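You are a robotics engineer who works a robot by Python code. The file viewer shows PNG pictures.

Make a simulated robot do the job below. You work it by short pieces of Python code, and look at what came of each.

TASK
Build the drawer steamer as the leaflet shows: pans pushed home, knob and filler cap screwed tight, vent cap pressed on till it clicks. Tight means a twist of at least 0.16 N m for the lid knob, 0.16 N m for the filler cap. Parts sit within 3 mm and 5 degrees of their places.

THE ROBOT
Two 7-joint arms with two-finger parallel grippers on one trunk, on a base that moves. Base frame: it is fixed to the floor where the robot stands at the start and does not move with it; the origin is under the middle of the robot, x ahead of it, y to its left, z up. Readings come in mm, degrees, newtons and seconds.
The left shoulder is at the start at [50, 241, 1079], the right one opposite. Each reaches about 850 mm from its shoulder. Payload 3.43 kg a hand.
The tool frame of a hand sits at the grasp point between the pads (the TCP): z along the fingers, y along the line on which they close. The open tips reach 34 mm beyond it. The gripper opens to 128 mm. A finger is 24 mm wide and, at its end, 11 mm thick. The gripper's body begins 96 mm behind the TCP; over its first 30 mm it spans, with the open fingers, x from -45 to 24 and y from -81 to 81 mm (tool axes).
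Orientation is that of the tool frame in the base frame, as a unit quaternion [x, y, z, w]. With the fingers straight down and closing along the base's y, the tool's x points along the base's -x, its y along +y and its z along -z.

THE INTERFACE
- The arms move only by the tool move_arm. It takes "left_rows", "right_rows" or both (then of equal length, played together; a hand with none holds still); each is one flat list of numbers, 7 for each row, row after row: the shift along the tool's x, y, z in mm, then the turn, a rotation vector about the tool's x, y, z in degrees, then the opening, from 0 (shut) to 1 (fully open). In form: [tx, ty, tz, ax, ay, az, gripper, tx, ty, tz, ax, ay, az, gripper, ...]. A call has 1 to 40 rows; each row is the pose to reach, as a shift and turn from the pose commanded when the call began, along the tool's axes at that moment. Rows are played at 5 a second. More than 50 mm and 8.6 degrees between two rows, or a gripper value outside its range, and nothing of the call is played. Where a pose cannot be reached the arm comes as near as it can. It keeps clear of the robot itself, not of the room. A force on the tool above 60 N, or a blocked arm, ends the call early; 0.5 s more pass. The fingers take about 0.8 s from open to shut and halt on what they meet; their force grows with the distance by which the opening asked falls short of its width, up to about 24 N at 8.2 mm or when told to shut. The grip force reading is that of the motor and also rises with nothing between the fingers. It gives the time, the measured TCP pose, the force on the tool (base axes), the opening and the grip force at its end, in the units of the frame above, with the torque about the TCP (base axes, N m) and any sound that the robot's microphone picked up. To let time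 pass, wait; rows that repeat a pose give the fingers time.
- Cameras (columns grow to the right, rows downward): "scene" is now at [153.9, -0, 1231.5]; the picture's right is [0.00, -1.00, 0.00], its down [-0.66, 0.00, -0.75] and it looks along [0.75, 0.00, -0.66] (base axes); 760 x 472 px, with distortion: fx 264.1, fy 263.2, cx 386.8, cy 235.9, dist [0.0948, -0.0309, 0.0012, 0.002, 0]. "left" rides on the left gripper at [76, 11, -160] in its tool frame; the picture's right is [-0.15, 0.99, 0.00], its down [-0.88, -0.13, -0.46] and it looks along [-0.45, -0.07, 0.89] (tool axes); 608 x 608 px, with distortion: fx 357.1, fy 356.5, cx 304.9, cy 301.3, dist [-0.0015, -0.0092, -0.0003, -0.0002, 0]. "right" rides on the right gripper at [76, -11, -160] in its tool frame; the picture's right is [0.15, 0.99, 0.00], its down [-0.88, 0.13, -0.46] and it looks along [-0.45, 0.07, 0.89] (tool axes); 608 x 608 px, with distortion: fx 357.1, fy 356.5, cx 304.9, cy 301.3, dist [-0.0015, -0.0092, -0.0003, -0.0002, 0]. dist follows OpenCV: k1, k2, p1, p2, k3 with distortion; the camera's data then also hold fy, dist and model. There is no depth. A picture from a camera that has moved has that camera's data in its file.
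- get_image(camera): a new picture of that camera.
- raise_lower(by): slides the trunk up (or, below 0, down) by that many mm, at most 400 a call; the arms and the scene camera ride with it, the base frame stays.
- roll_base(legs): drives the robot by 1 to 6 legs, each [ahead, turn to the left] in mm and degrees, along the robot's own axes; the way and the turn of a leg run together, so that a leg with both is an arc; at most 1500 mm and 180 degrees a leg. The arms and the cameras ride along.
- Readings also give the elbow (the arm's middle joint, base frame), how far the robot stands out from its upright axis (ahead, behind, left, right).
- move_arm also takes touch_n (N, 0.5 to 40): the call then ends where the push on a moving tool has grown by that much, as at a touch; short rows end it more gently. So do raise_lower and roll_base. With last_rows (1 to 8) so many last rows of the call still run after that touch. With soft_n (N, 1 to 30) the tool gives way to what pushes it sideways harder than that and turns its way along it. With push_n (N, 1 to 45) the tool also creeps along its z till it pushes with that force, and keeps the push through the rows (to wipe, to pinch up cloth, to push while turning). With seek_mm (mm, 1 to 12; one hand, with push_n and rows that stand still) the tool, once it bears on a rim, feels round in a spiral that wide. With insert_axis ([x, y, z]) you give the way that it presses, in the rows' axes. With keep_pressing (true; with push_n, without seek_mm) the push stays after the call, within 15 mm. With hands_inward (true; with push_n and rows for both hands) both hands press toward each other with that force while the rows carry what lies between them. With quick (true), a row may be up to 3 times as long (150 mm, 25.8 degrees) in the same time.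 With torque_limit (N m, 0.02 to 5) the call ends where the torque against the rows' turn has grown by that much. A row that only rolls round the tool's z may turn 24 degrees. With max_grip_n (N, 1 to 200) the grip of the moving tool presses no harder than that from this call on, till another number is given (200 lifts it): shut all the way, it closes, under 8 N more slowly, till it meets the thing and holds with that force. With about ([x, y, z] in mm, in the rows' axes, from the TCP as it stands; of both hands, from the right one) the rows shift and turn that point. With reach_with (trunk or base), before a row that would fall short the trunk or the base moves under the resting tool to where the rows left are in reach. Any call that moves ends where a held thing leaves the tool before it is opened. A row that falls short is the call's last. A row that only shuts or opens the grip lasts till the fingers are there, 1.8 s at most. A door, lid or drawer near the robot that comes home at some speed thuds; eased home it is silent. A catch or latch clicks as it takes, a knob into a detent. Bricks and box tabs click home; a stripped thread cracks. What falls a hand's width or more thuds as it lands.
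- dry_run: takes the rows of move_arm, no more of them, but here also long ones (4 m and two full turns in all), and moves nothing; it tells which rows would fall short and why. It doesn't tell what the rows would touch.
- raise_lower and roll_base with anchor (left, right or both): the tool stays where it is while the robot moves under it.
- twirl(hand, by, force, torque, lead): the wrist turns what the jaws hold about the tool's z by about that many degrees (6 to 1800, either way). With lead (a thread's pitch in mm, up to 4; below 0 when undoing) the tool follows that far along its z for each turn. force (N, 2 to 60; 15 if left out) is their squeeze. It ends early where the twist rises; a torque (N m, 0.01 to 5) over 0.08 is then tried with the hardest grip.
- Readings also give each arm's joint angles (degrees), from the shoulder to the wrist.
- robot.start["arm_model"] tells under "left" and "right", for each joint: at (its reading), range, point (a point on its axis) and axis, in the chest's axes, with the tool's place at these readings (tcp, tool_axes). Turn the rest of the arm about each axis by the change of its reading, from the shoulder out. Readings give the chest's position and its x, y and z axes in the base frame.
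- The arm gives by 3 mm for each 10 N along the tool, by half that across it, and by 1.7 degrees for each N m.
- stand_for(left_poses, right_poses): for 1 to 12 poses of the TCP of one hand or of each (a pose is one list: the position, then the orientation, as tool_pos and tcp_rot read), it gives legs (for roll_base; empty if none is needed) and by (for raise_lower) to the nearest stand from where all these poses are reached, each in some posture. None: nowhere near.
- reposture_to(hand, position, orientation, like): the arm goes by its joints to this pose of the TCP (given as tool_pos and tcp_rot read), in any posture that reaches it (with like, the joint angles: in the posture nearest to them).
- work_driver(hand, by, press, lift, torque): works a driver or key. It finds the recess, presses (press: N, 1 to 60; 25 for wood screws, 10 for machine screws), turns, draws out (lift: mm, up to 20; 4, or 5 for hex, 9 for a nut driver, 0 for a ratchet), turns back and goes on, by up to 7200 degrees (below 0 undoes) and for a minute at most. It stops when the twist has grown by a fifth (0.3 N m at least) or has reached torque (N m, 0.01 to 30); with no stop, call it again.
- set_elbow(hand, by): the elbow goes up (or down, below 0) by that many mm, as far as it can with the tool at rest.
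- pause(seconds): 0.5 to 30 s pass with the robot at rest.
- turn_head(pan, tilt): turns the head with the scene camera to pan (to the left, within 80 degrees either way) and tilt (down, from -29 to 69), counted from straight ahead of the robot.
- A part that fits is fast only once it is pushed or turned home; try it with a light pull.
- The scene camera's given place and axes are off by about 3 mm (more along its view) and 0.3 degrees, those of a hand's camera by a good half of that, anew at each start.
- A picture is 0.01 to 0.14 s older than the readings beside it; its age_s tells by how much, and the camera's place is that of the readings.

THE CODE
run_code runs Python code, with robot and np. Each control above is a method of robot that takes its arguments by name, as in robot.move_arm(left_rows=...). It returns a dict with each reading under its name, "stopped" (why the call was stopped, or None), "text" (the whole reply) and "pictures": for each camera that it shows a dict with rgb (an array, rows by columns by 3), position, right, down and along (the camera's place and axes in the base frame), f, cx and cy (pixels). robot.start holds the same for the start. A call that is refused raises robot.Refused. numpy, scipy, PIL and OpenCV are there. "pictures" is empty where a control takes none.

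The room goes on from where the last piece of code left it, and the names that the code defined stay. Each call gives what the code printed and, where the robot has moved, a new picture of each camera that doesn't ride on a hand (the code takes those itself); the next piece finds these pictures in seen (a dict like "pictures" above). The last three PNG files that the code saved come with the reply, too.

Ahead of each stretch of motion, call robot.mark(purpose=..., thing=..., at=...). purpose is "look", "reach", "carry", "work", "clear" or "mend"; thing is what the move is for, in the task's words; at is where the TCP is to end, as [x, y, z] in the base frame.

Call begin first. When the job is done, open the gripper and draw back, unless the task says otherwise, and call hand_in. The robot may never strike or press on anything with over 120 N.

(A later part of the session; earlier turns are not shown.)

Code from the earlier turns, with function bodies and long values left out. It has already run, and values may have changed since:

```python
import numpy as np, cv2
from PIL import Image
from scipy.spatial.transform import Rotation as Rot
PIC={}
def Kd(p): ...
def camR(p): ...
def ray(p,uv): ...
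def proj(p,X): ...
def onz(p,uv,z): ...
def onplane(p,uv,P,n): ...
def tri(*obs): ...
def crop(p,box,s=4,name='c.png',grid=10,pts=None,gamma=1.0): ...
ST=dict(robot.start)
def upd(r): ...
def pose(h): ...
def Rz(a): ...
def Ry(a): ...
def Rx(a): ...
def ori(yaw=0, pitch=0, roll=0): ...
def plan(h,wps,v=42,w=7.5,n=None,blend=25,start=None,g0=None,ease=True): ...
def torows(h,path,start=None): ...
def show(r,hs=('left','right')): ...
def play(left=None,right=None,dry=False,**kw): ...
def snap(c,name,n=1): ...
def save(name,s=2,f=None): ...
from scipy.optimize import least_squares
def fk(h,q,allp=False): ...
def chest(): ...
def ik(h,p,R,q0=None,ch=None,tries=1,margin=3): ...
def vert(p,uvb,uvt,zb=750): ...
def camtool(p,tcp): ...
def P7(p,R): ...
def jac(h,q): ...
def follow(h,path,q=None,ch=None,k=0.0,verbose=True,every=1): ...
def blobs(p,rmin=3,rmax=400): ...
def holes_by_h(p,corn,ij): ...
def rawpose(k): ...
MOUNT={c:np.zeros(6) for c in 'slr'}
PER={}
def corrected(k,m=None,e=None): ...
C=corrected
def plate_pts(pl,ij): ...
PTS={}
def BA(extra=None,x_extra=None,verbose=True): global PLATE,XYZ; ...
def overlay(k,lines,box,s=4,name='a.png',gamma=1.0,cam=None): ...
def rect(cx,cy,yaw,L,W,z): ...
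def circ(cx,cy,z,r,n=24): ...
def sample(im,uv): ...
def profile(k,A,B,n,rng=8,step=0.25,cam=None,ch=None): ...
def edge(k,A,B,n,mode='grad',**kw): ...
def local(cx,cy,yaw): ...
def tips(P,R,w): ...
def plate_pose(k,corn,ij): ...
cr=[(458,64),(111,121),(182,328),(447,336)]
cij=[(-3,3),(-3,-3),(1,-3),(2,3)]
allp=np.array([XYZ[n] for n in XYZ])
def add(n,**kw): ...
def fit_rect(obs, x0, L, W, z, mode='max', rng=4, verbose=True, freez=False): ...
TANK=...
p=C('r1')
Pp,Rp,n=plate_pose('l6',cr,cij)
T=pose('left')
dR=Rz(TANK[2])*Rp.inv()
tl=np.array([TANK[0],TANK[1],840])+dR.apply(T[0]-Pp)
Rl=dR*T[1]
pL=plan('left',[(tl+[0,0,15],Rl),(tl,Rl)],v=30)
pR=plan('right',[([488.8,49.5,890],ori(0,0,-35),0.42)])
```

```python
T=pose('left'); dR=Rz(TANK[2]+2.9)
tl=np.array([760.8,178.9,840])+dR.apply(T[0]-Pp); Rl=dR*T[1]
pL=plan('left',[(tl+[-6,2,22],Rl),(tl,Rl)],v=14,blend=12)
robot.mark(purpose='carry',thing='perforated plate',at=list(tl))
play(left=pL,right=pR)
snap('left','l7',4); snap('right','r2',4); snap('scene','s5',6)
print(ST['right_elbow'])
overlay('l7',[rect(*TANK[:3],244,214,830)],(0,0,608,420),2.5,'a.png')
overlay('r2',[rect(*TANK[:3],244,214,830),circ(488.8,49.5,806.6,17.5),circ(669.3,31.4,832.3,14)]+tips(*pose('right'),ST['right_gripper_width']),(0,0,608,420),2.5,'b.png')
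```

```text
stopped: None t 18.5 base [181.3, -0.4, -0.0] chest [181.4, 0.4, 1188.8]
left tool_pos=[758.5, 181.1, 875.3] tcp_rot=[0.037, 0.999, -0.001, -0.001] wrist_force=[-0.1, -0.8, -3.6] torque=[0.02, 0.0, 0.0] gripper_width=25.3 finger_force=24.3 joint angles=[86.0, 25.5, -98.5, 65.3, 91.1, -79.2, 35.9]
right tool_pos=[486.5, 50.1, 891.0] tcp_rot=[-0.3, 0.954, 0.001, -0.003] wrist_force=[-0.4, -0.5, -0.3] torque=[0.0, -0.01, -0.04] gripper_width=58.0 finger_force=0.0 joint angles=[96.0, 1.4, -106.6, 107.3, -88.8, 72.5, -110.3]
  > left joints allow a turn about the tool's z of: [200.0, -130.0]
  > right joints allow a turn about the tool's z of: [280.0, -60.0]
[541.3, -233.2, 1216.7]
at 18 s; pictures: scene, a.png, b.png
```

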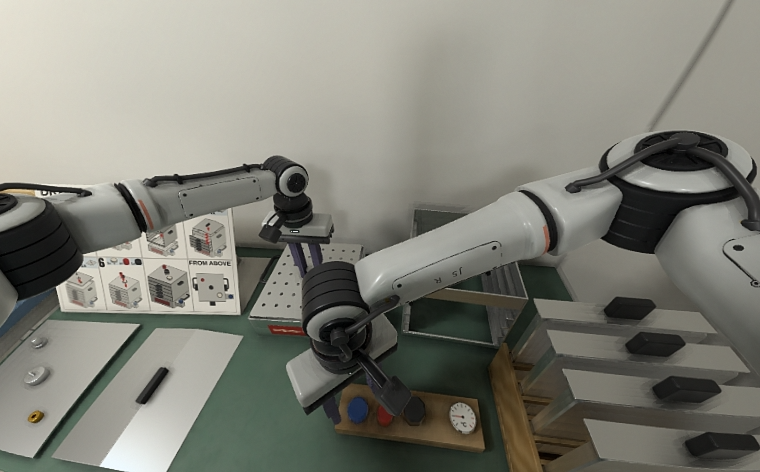

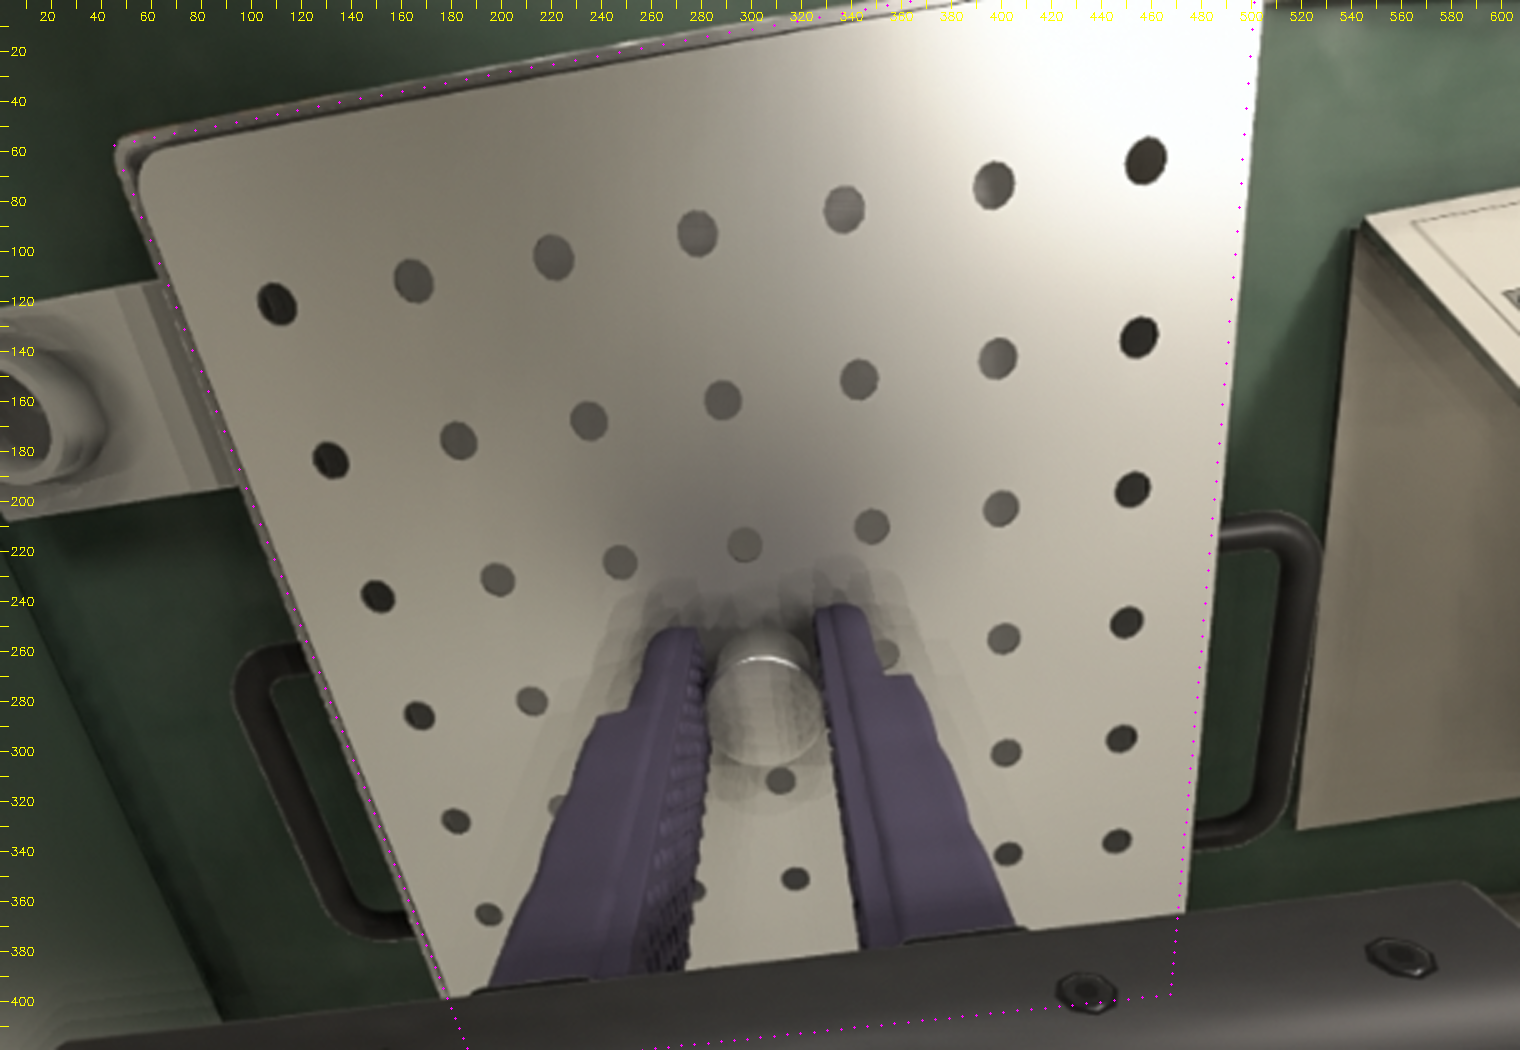

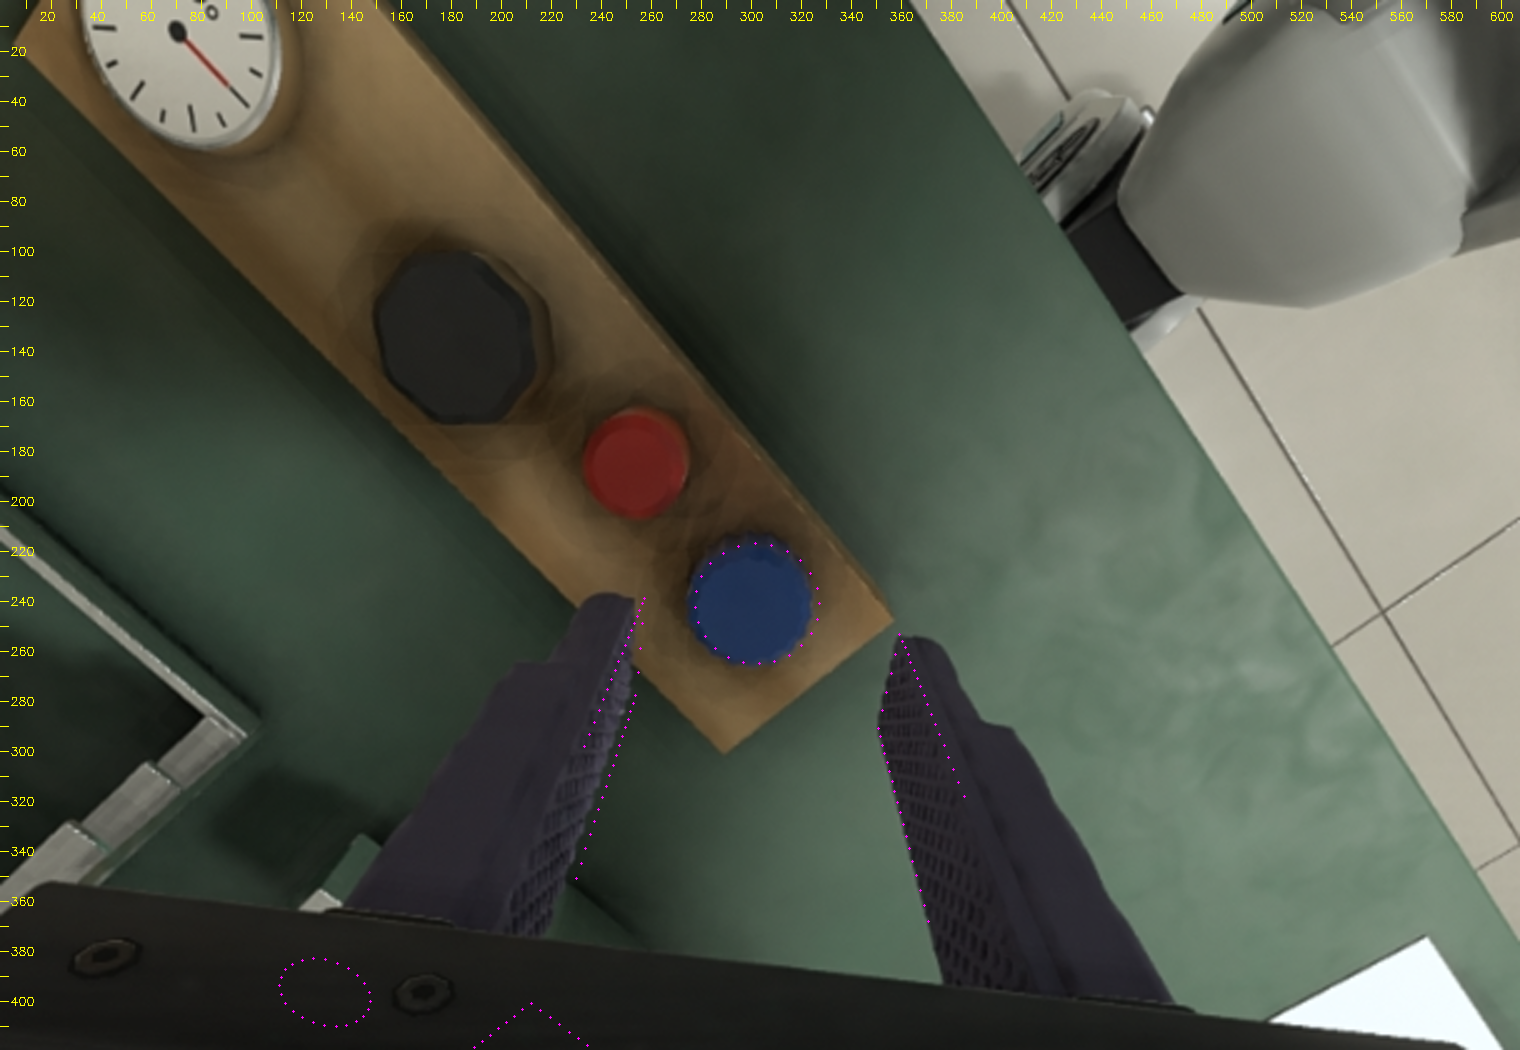

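```python
add('blue',r2=(299.6,241.3)); add('red',r2=(253.5,185.3)); add('gauge',r2=(70.8,11.8)); add('black',r2=(182,134)); add('blockBL',r2=(289,300.8)); add('blockFL',r2=(357,247.7)); add('cabLowL',r2=(98.5,293.3))
BA(verbose=False); print({c:MOUNT[c].round(2).tolist() for c in 'slr'},PER['r2'].round(2).tolist()); print({n:XYZ[n] for n in('blue','neck','red','black','gauge','blockBL')})
print(camtool(C('r2'),PIC['r2']['tcp'])[0],camtool(PIC['r2'],PIC['r2']['tcp'])[0])
Pp,Rp,n=plate_pose('l7',cr,cij); print(Pp,Rp.as_euler('xyz',degrees=True).round(2).tolist(),n)
Lf=local(Pp[0],Pp[1],Rp.as_euler('xyz',degrees=True)[2]); ex=Rp.apply([1,0,0]); ey=Rp.apply([0,1,0])
import matplotlib; matplotlib.use('Agg'); import matplotlib.pyplot as plt
fig,ax=plt.subplots(2,1,figsize=(10,7))
for a,b in((-90,-60),(-30,0),(10,35)):
    o,v=profile('l7',Lf(-120,a,830),Lf(-120,b,830),ex); ax[0].plot(o-120,v,label=str(a))
for a,b in((-105,-85),(-40,-10),(10,40)):
    o,v=profile('l7',Lf(a,-106,830),Lf(b,-106,830),ey); ax[1].plot(o-106,v,label=str(a))
for a in ax:a.legend();a.grid()
plt.savefig('a.png');plt.close()
```

```text
{'s': [-0.85, -2.75, -4.44, -0.17, -0.03, -0.33], 'l': [-1.85, 0.38, 1.17, -0.1, 0.03, 0.04], 'r': [1.99, 1.34, 1.24, -0.03, -0.02, 0.02]} [0.78, 0.02, 0.11, -0.01, 0.05, 0.01]
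{'blue': array([489.6,  49.9, 806.8]), 'neck': array([670.2,  31.6, 832.3]), 'red': array([481.7,   2.1, 809. ]), 'black': array([487.5, -48.3, 812.1]), 'gauge': array([ 480.2, -130.6,  803.8]), 'blockBL': array([535.5,  81.6, 790.3])}
[  74.3   -9.  -158.5] [  75.7  -12.  -159.1]
[760.5 180.8 838. ] [0.04, -0.14, -4.54] 32
Traceback (most recent call last):
  File "code25", line 7, in <module>
    import matplotlib; matplotlib.use('Agg'); import matplotlib.pyplot as plt
    ^^^^^^^^^^^^^^^^^
ModuleNotFoundError: No module named 'matplotlib'
at 18 s; pictures: none, as the robot has not moved
```

```python
def plot(series,name='a.png',W=1000,H=260):
    im=np.full((H*len(series),W,3),255,np.uint8)
    for i,group in enumerate(series):
        x0=min(s[0].min() for s in group);x1=max(s[0].max() for s in group);y0=min(s[1].min() for s in group);y1=max(s[1].max() for s in group)
        for t in np.arange(np.ceil(x0),x1+1e-6,1 if x1-x0<30 else 5):
            X=int((t-x0)/(x1-x0)*(W-40))+20; cv2.line(im,(X,i*H),(X,i*H+H-20),(220,220,220),1); cv2.putText(im,'%d'%t,(X-14,i*H+H-6),0,0.4,(0,0,0),1)
        for s,col in zip(group,[(255,0,0),(0,150,0),(0,0,255),(200,0,200),(0,0,0)]):
            pts=np.c_[(s[0]-x0)/(x1-x0)*(W-40)+20,i*H+H-25-(s[1]-y0)/(y1-y0+1e-9)*(H-35)].astype(np.int32); cv2.polylines(im,[pts],False,col,1,cv2.LINE_AA)
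    Image.fromarray(im).save(name)
Lf=local(Pp[0],Pp[1],-4.54); ex=Rp.apply([1,0,0]); ey=Rp.apply([0,1,0])
g1=[(lambda ov:(ov[0]-120,ov[1]))(profile('l7',Lf(-120,a,830),Lf(-120,b,830),ex)) for a,b in((-90,-60),(-30,0),(10,35))]
g2=[(lambda ov:(ov[0]-106,ov[1]))(profile('l7',Lf(a,-106,830),Lf(b,-106,830),ey)) for a,b in((-105,-85),(-40,-10),(10,40))]
plot([g1,g2])
crop('l7',(30,30,150,130),9,'b.png',gamma=0.7)
TANK=fit_rect([('l2','F',-95,95),('l2','B',-95,95),('l2','L',-105,105),('l2','R',-105,105),('r1','R',-105,105),('r1','B',-95,60),('s4','R',-105,105),('s4','B',-95,0),('s2','F',-95,95),('s2','L',-105,105)],[761.5,178.7,-4.7],244,215,829.7,freez=True)
```

```text
rect [761.2, 178.96, -4.67, 243.57, 212.27, 830.87] [('l2', 'F', -0.1), ('l2', 'F', -0.1), ('l2', 'B', -0.1), ('l2', 'B', -0.7), ('l2', 'L', 0.2), ('l2', 'L', -0.1), ('l2', 'R', -0.7), ('l2', 'R', -0.9), ('r1', 'R', 0.7), ('r1', 'R', 0.1), ('r1', 'B', 0.2), ('r1', 'B', 0.2), ('s4', 'R', 0.3), ('s4', 'R', 0.2), ('s4', 'B', -0.2), ('s4', 'B', 0.3), ('s2', 'F', 0.4), ('s2', 'F', -0.1), ('s2', 'L', -0.1), ('s2', 'L', -0.1)]
at 18 s; pictures: a.png, b.png
```

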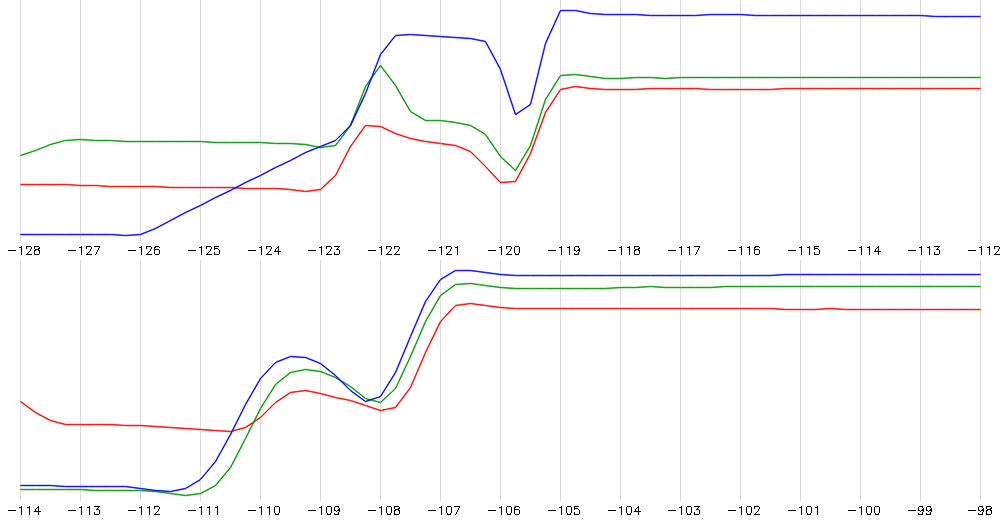

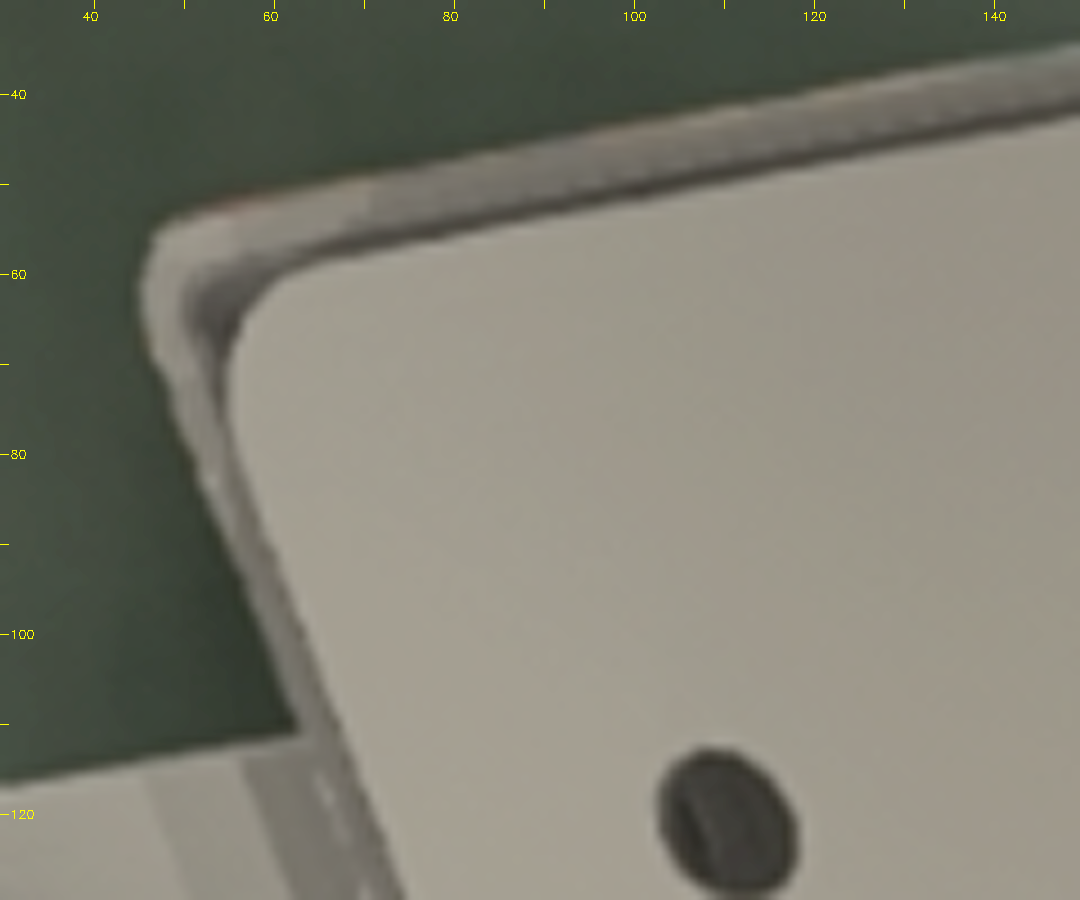

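```python
P,R=pose('left'); d=Rz(-4.6).apply([0,-2.4,0]); R2=Rz(-0.14)*R
path=[(P+d+[0,0,-z],R2,0.0) for z in(1,4,8,12,16,20,24,28,32,36,40,44)]
robot.mark(purpose='carry',thing='perforated plate',at=list(P+d+[0,0,-30]))
play(left=path,touch_n=3)
snap('left','l8',3); save('l8',2)
Pp,Rp,n=plate_pose('l8',cr,cij); print(Pp,Rp.as_euler('xyz',degrees=True).round(2).tolist(),n)
```

```text
stopped: stopped in row 12 (left hand): the force on the tool changed by as much as was asked; the commanded pose now lies on the row's line, as far along as the tool got t 21.7 base [181.3, -0.4, -0.0] chest [181.3, 0.3, 1188.8]
left tool_pos=[759.3, 178.2, 833.9] tcp_rot=[0.041, 0.999, 0.0, -0.001] wrist_force=[-0.5, 0.8, -3.5] torque=[0.01, 0.03, -0.01] gripper_width=25.3 finger_force=23.7 joint angles=[81.6, 23.8, -98.8, 62.2, 88.9, -75.7, 34.6]
  > left joints allow a turn about the tool's z of: [200.0, -130.0]
  > stopped in row 12 (left hand): the force on the tool changed by as much as was asked; the commanded pose now lies on the row's line, as far along as the tool got
[761.1 177.8 797. ] [0.01, 0.01, -5.01] 33
at 22 s; pictures: scene, l8.png
```

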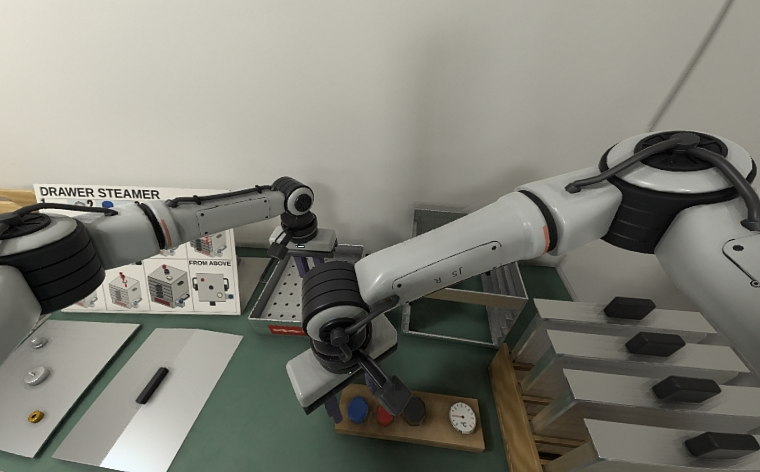

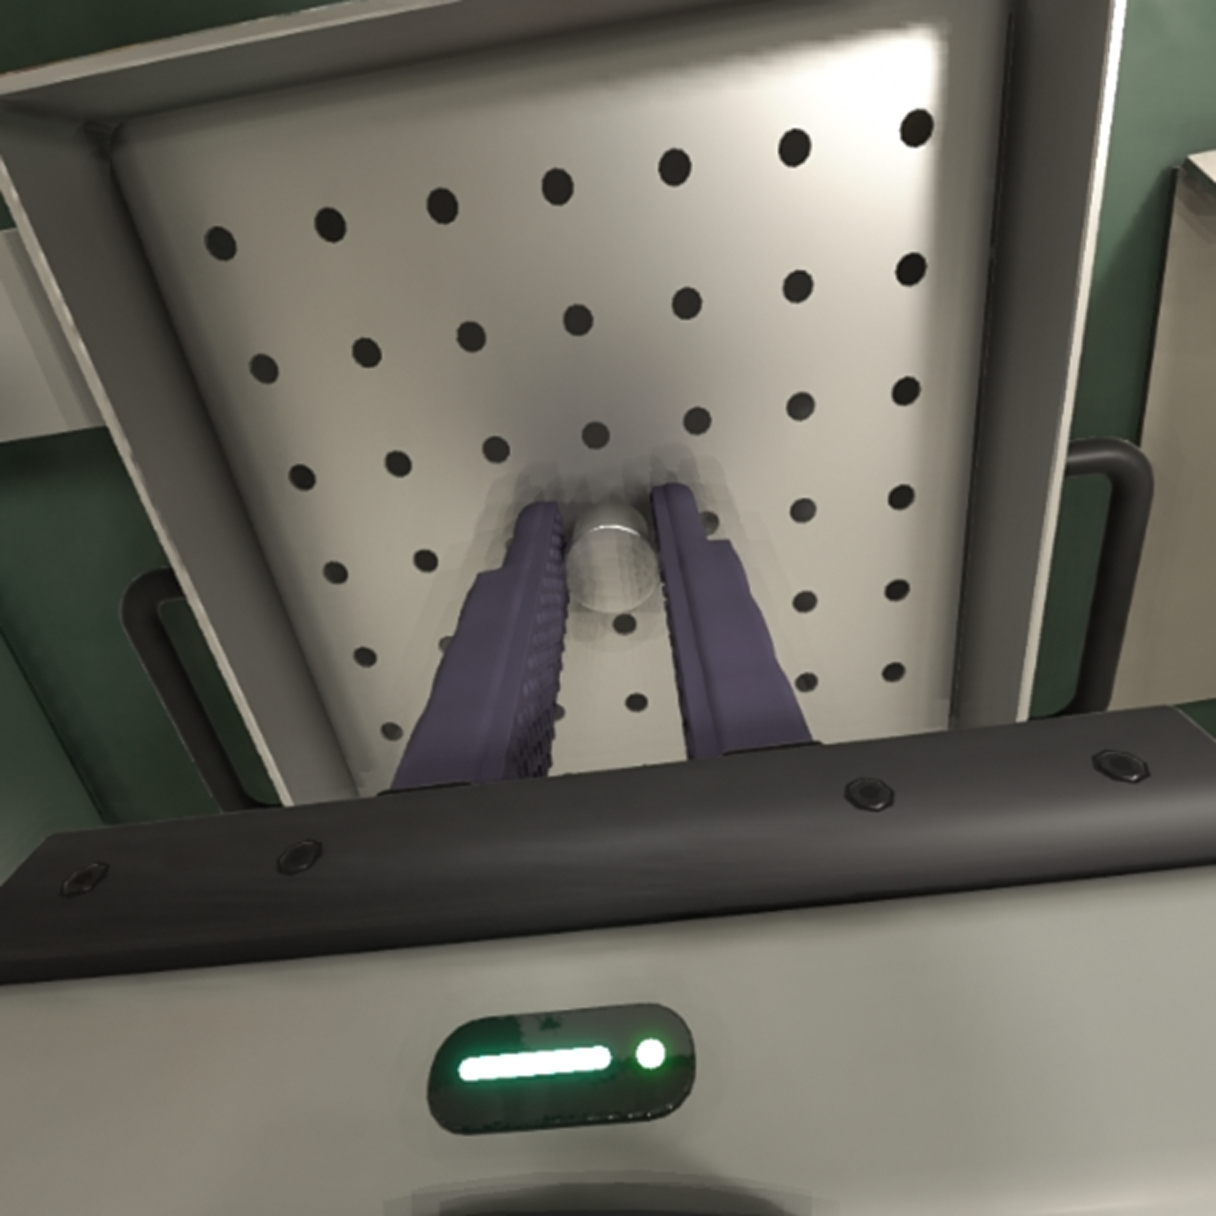

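```python
def toolcam(k,t=None):
    # the picture's camera, expressed in the tool frame
    h=k[0]; p=dict(PIC[k]); p['position']=np.array(CT[h][0],float); p['right'],p['down'],p['along']=CT[h][1].T; return p
def meanR(ks): return Rot.from_matrix([camtool(C(k),PIC[k]['tcp'])[1] for k in ks]).mean().as_matrix()
CT={'l':[np.array([76,11.2,-160.]),meanR(['l0','l1','l2','l3','l4','l5','l6','l7','l8'])],'r':[np.array([75.2,-10.6,-159.3]),meanR(['r0','r1','r2'])]}
for k in ['l0','l1','l2','l3','l4','l5','l6','l7','l8','r0','r1','r2']: print(k,camtool(PIC[k],PIC[k]['tcp'])[0],camtool(C(k),PIC[k]['tcp'])[0])
I=Rot.identity()
overlay('r2',tips(np.zeros(3),I,58.0),(200,200,420,400),6,'a.png',cam=toolcam('r2'),gamma=0.7)
overlay('l3',tips(np.zeros(3),I,50.9),(200,200,420,400),6,'b.png',cam=toolcam('l3'),gamma=0.7)
```

```text
l0 [  75.2   14.1 -160.5] [  74.6   12.1 -159.9]
l1 [  75.4   12.1 -159.9] [  74.8   10.2 -159. ]
l2 [  75.6   13.5 -160.3] [  75.3   11.3 -159.6]
l3 [  76.3   13.5 -161.3] [  75.2   11.4 -159.4]
l4 [  76.    12.6 -161.3] [  75.5   10.7 -160.5]
l5 [  74.7   13.4 -159.3] [  74.1   11.5 -158.4]
l6 [  74.9   12.1 -160.3] [  74.2   10.2 -159.4]
l7 [  76.3   12.7 -159.1] [  75.7   10.7 -158.2]
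l8 [  76.3   13.2 -159.6] [  75.7   11.3 -158.8]
r0 [  74.8  -12.2 -158.8] [  73.    -9.9 -158.1]
r1 [  73.3  -12.4 -159.3] [  72.   -10.5 -159.1]
r2 [  75.7  -12.  -159.1] [  74.3   -9.  -158.5]
at 22 s; pictures: a.png, b.png
```

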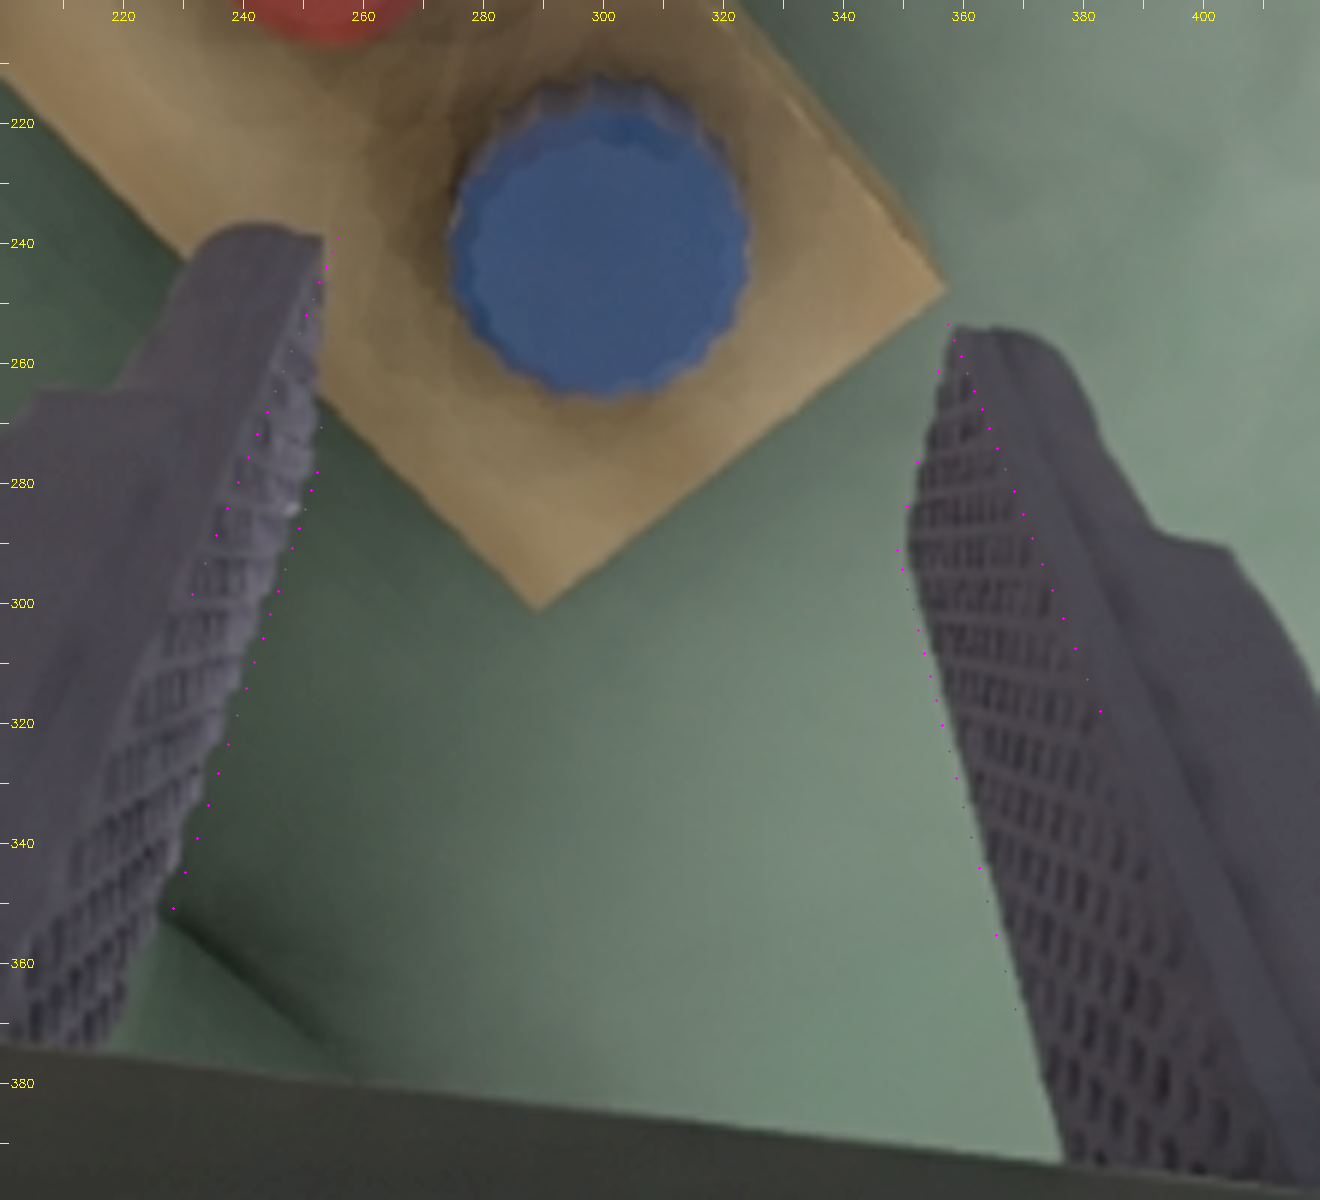

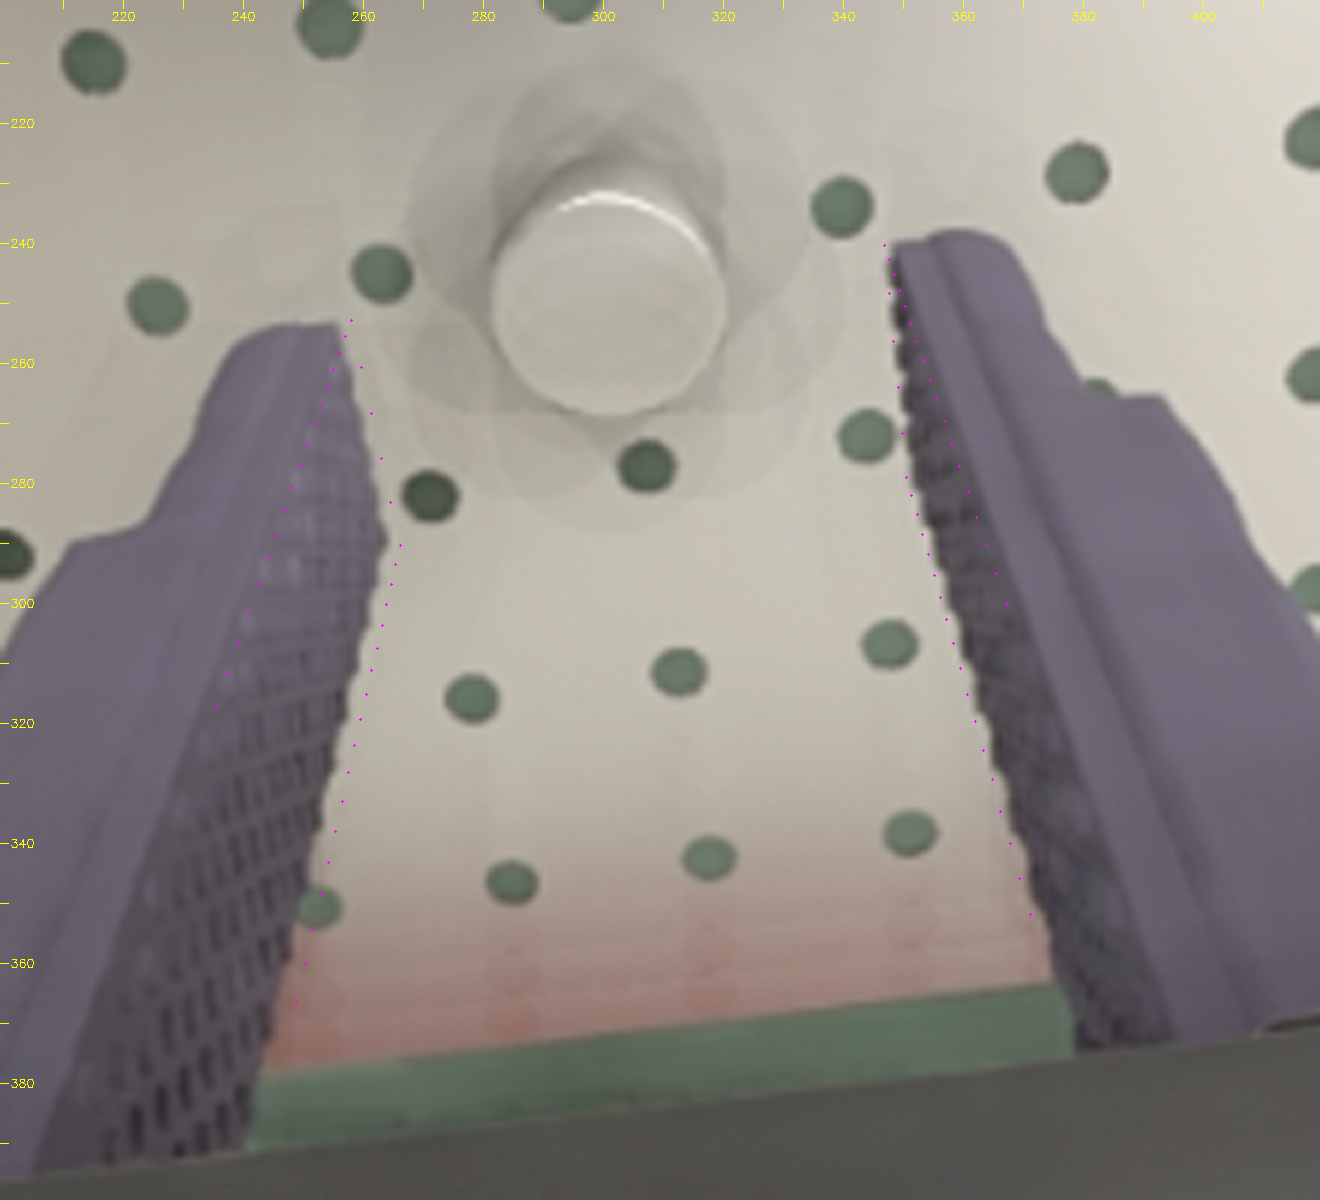

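```python
CT['r'][0]=np.array([75.2,-10.35,-159.3]); CT['l'][0]=np.array([76,11.45,-160.])
def tipres(cs,X):
    r=[]
    for k in PIC:
        if k[0]=='s' or 'tcp' not in PIC[k]: continue
        P,R=PIC[k]['tcp']
        if k in cs: p=cs[k]
        else: continue
        for t in([0,0,34],): r+=list((proj(p,P+R.apply(t))-TIPUV[k[0]])/1.2)
        r.append((np.linalg.norm(p['position']-P)-np.linalg.norm(CT[k[0]][0]))/1.2)
    return r
TIPUV={'l':proj(toolcam('l3'),[0,0,34]),'r':proj(toolcam('r2'),[0,0,34])}
BA(tipres,verbose=False); print({c:MOUNT[c].round(2).tolist() for c in 'slr'}); print({n:XYZ[n] for n in('blue','neck','red','black','gauge','blockBL','cabFL')})
def tcpcam(k):
    p=C(k); Rt=Rot.from_matrix(camR(p)@CT[k[0]][1].T); return p['position']-Rt.apply(CT[k[0]][0]),Rt
print(tcpcam('r2')[0],pose('right')[0])
Pc=tcpcam('r2')[0]; cap=onz(C('r2'),(299.6,241.3),806.8); print(cap)
def fromtrue(h,k,X): return np.array(X,float)+(pose(h)[0]-tcpcam(k)[0])
tg=fromtrue('right','r2',[cap[0],cap[1],806.8-10.5+34]); print(tg)
P,R=pose('left')
pL=[(P,R,0.33)]*2+plan('left',[(P+[0,0,70],R,0.33),([735,235,975],ori(-55,20),0.5)],g0=0.33)
pR=plan('right',[(tg,ori(0,0,-35),0.38)],v=9)
follow('left',pL,every=4); print(len(pL),len(pR)); play(left=pL,right=pR,dry=True)
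```

```text
{'s': [-0.56, -2.27, -5.78, -0.16, -0.03, -0.34], 'l': [-2.02, -0.21, 0.16, -0.09, 0.04, 0.03], 'r': [2.07, 0.04, 0.17, -0.1, -0.04, 0.01]}
{'blue': array([488.7,  49.5, 806.7]), 'neck': array([669.4,  31.4, 832.3]), 'red': array([480.7,   1.6, 809.2]), 'black': array([486.5, -48.8, 812.4]), 'gauge': array([ 479.2, -131.2,  804. ]), 'blockBL': array([534.8,  81.3, 790.1]), 'cabFL': array([644.1, -35.1, 951.9])}
[485.8  51.  890.7] [486.7  50.1 890.9]
[488.3  49.5 806.8]
[489.2  48.6 830.5]
0 [759. 178. 834.] q [ 82.  23. -99.  62.  89. -76.  34.] elbow [ 521.  346. 1144.] err 0.0
4 [758. 181. 905.] q [ 88.  27. -97.  68.  91. -82.  34.] elbow [ 518.  363. 1178.] err 0.0
8 [745. 212. 946.] q [ 90.  42. -93.  85.  91. -75.   8.] elbow [ 475.  434. 1190.] err 0.0
12 [735. 235. 975.] q [ 90.  52. -89.  90.  96. -72. -18.] elbow [ 441.  471. 1190.] err 0.0
13 9
13 rows: every row is in reach
at 22 s; pictures: scene
```

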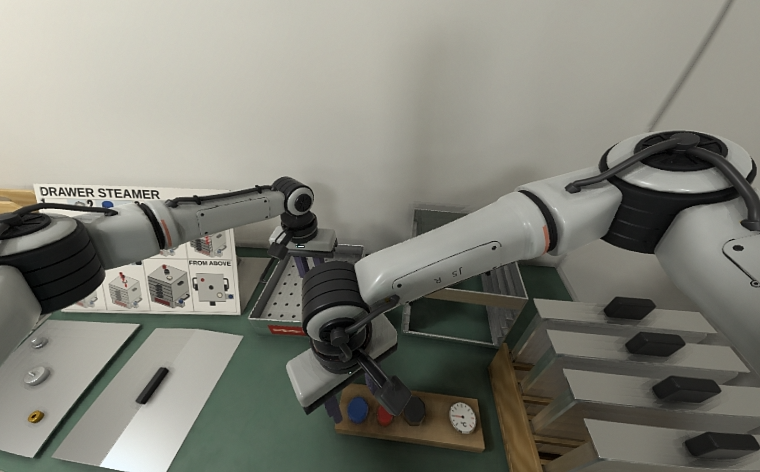

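```python
P,R=pose('left')
pL=[(P,R,0.33)]*2+plan('left',[(P+[0,0,70],R,0.33),([725,220,975],ori(-55,20),0.7)],g0=0.33)
robot.mark(purpose='reach',thing='filler cap',at=list(tg))
play(left=pL,right=pR)
snap('right','r3',4); snap('left','l9',4)
Pc=tcpcam('r3')[0]; print(Pc)
zt=Pc[2]-806.8
overlay('r3',[circ(0,0,zt,17.5)]+tips(np.zeros(3),I,ST['right_gripper_width']),(220,200,400,350),7,'a.png',cam=toolcam('r3'),gamma=0.7)
save('l9',2)
```

```text
stopped: None t 25.0 base [181.3, -0.4, -0.0] chest [181.5, -0.9, 1192.4]
left tool_pos=[722.6, 220.0, 973.9] tcp_rot=[0.451, 0.875, -0.08, 0.156] wrist_force=[-0.1, 0.0, -0.1] torque=[0.02, -0.01, 0.01] gripper_width=93.1 finger_force=0.1 joint angles=[88.0, 51.9, -86.7, 93.7, 93.4, -72.2, -13.5]
right tool_pos=[488.6, 49.3, 828.7] tcp_rot=[-0.301, 0.954, -0.002, -0.001] wrist_force=[0.3, 0.0, 0.6] torque=[0.02, 0.0, 0.01] gripper_width=48.9 finger_force=0.0 joint angles=[89.5, -0.5, -113.2, 103.3, -96.1, 67.8, -110.0]
  > left joints allow a turn about the tool's z of: [150.0, -180.0]
  > right joints allow a turn about the tool's z of: [300.0, -60.0]
[488.5  49.5 829.1]
at 25 s; pictures: scene, a.png, l9.png
```

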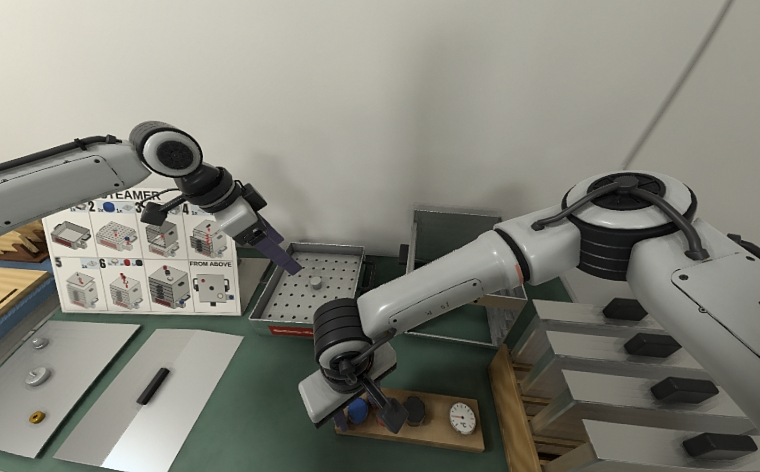

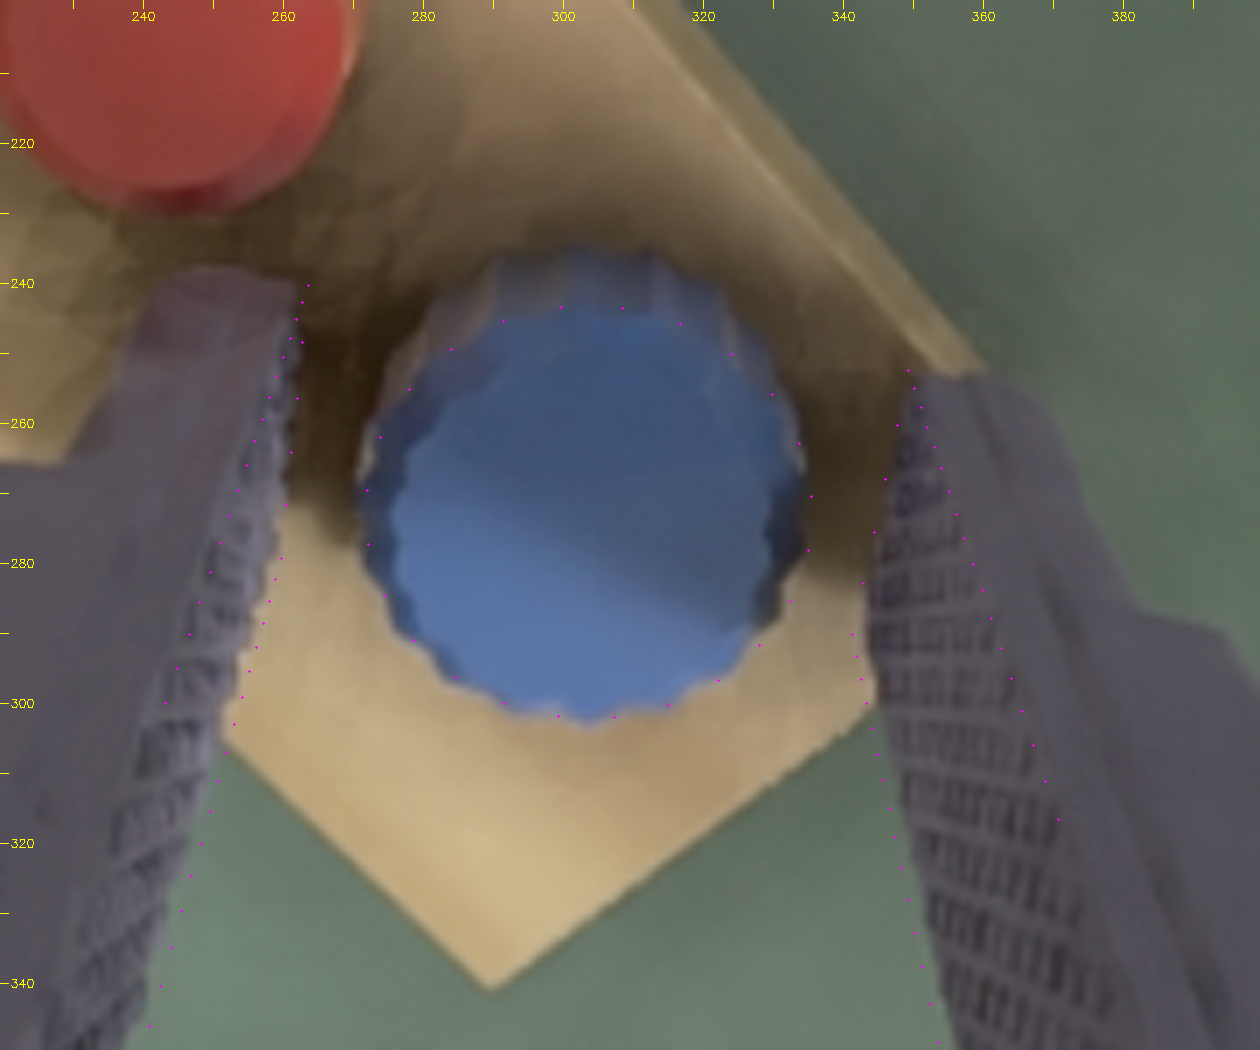

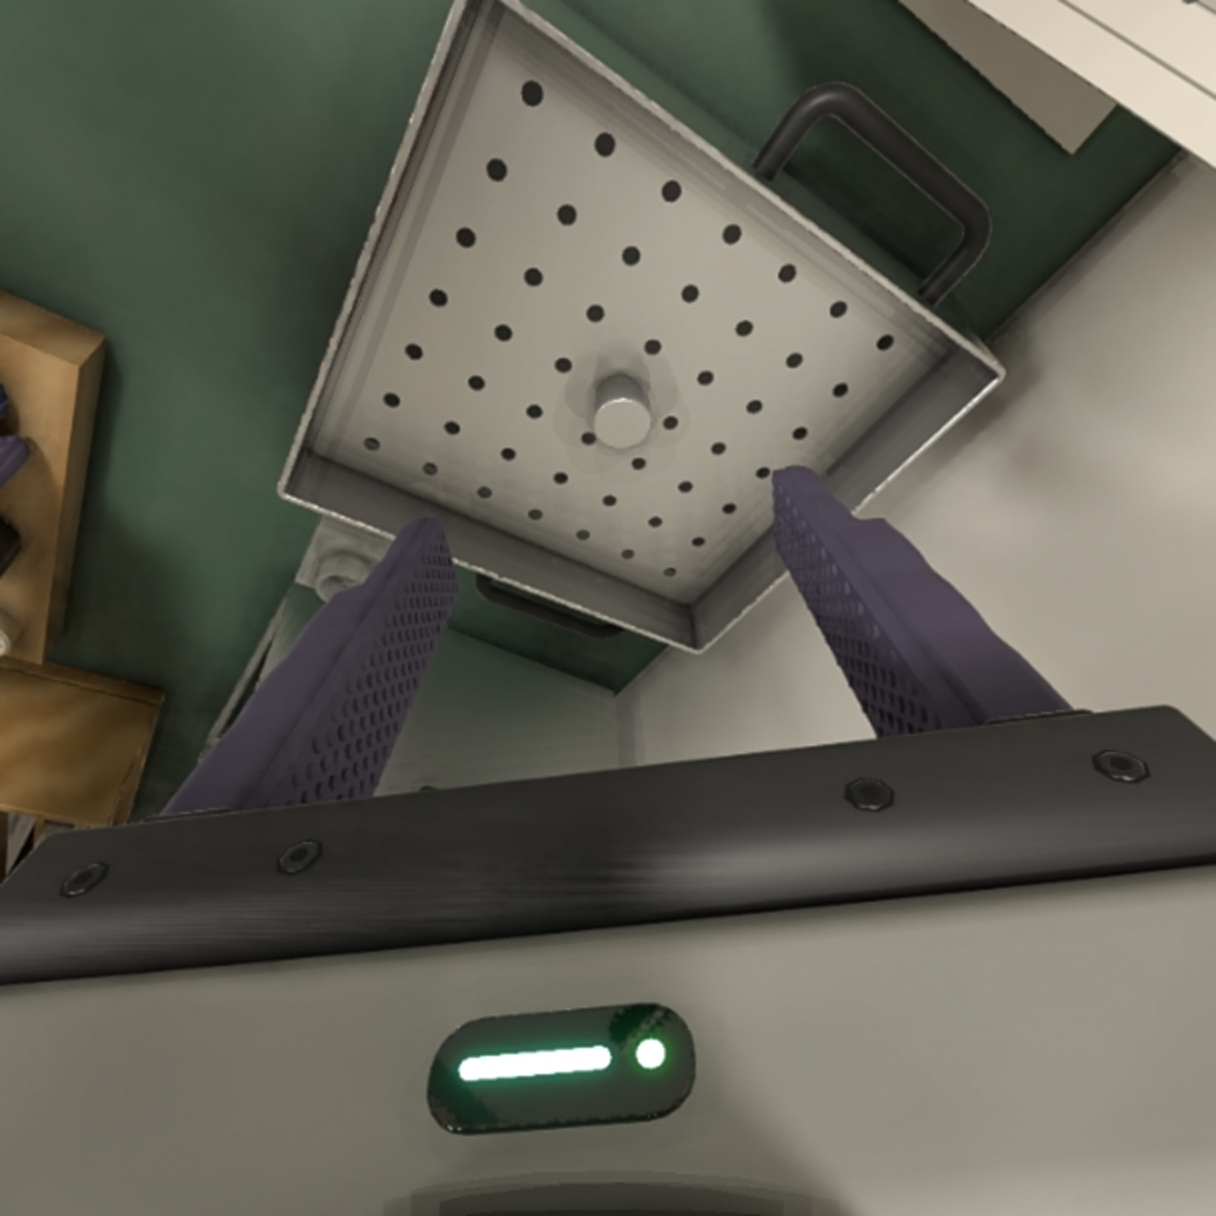

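```python
P,R=pose('right')
robot.mark(purpose='reach',thing='filler cap',at=list(P+[0,0,2.2]))
play(right=[(P+[0,0,2.2],R,0.3),(P+[0,0,2.2],R,0.0)])
assert 30<ST['right_gripper_width']<37
P,R=pose('right'); print(P)
pR=plan('right',[(P+[0,0,60],R),([669.4,31.4,912],ori(0,0,-60))],v=35)
o=follow('right',pR,every=20)
robot.mark(purpose='carry',thing='filler cap',at=[669.4,31.4,912])
play(right=pR)
snap('right','r4',4); snap('left','l10',4); Pc=tcpcam('r4')[0]; print(Pc,ST['right_elbow'])
overlay('r4',[circ(669.4,31.4,832.3,14),circ(669.4,31.4,816,14),circ(Pc[0],Pc[1],Pc[2]-24.6,17.5)],(200,150,420,350),6,'a.png',gamma=0.7)
```

```text
stopped: None t 25.8 base [181.3, -0.4, -0.0] chest [181.5, -0.8, 1192.4]
right tool_pos=[488.3, 51.0, 832.8] tcp_rot=[-0.301, 0.954, -0.002, -0.001] wrist_force=[-0.6, -0.5, -0.3] torque=[0.01, -0.03, 0.01] gripper_width=34.6 finger_force=23.9 joint angles=[89.8, -0.4, -113.0, 103.6, -95.8, 68.0, -110.0]
  > right joints allow a turn about the tool's z of: [300.0, -60.0]
[488.3  51.  832.8]
0 [488.  51. 841.] q [  91.   -0. -112.  104.  -95.   69. -110.] elbow [ 541. -222. 1189.] err 0.0
8 [669.  31. 912.] q [  93.    2. -104.   71.  -82.   78. -172.] elbow [ 541. -234. 1206.] err 0.0
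stopped: None t 28.1 base [181.3, -0.4, -0.0] chest [181.5, -0.8, 1192.4]
right tool_pos=[667.7, 27.6, 911.3] tcp_rot=[-0.5, 0.866, -0.001, 0.003] wrist_force=[0.3, 0.7, -0.6] torque=[0.0, -0.02, 0.02] gripper_width=34.6 finger_force=24.3 joint angles=[93.2, 2.9, -103.2, 72.8, -83.2, 78.4, -171.3]
  > right joints allow a turn about the tool's z of: [360.0, 0.0]
[666.9  26.5 911.5] [539.7, -239.1, 1205.6]
at 28 s; pictures: scene, a.png
```

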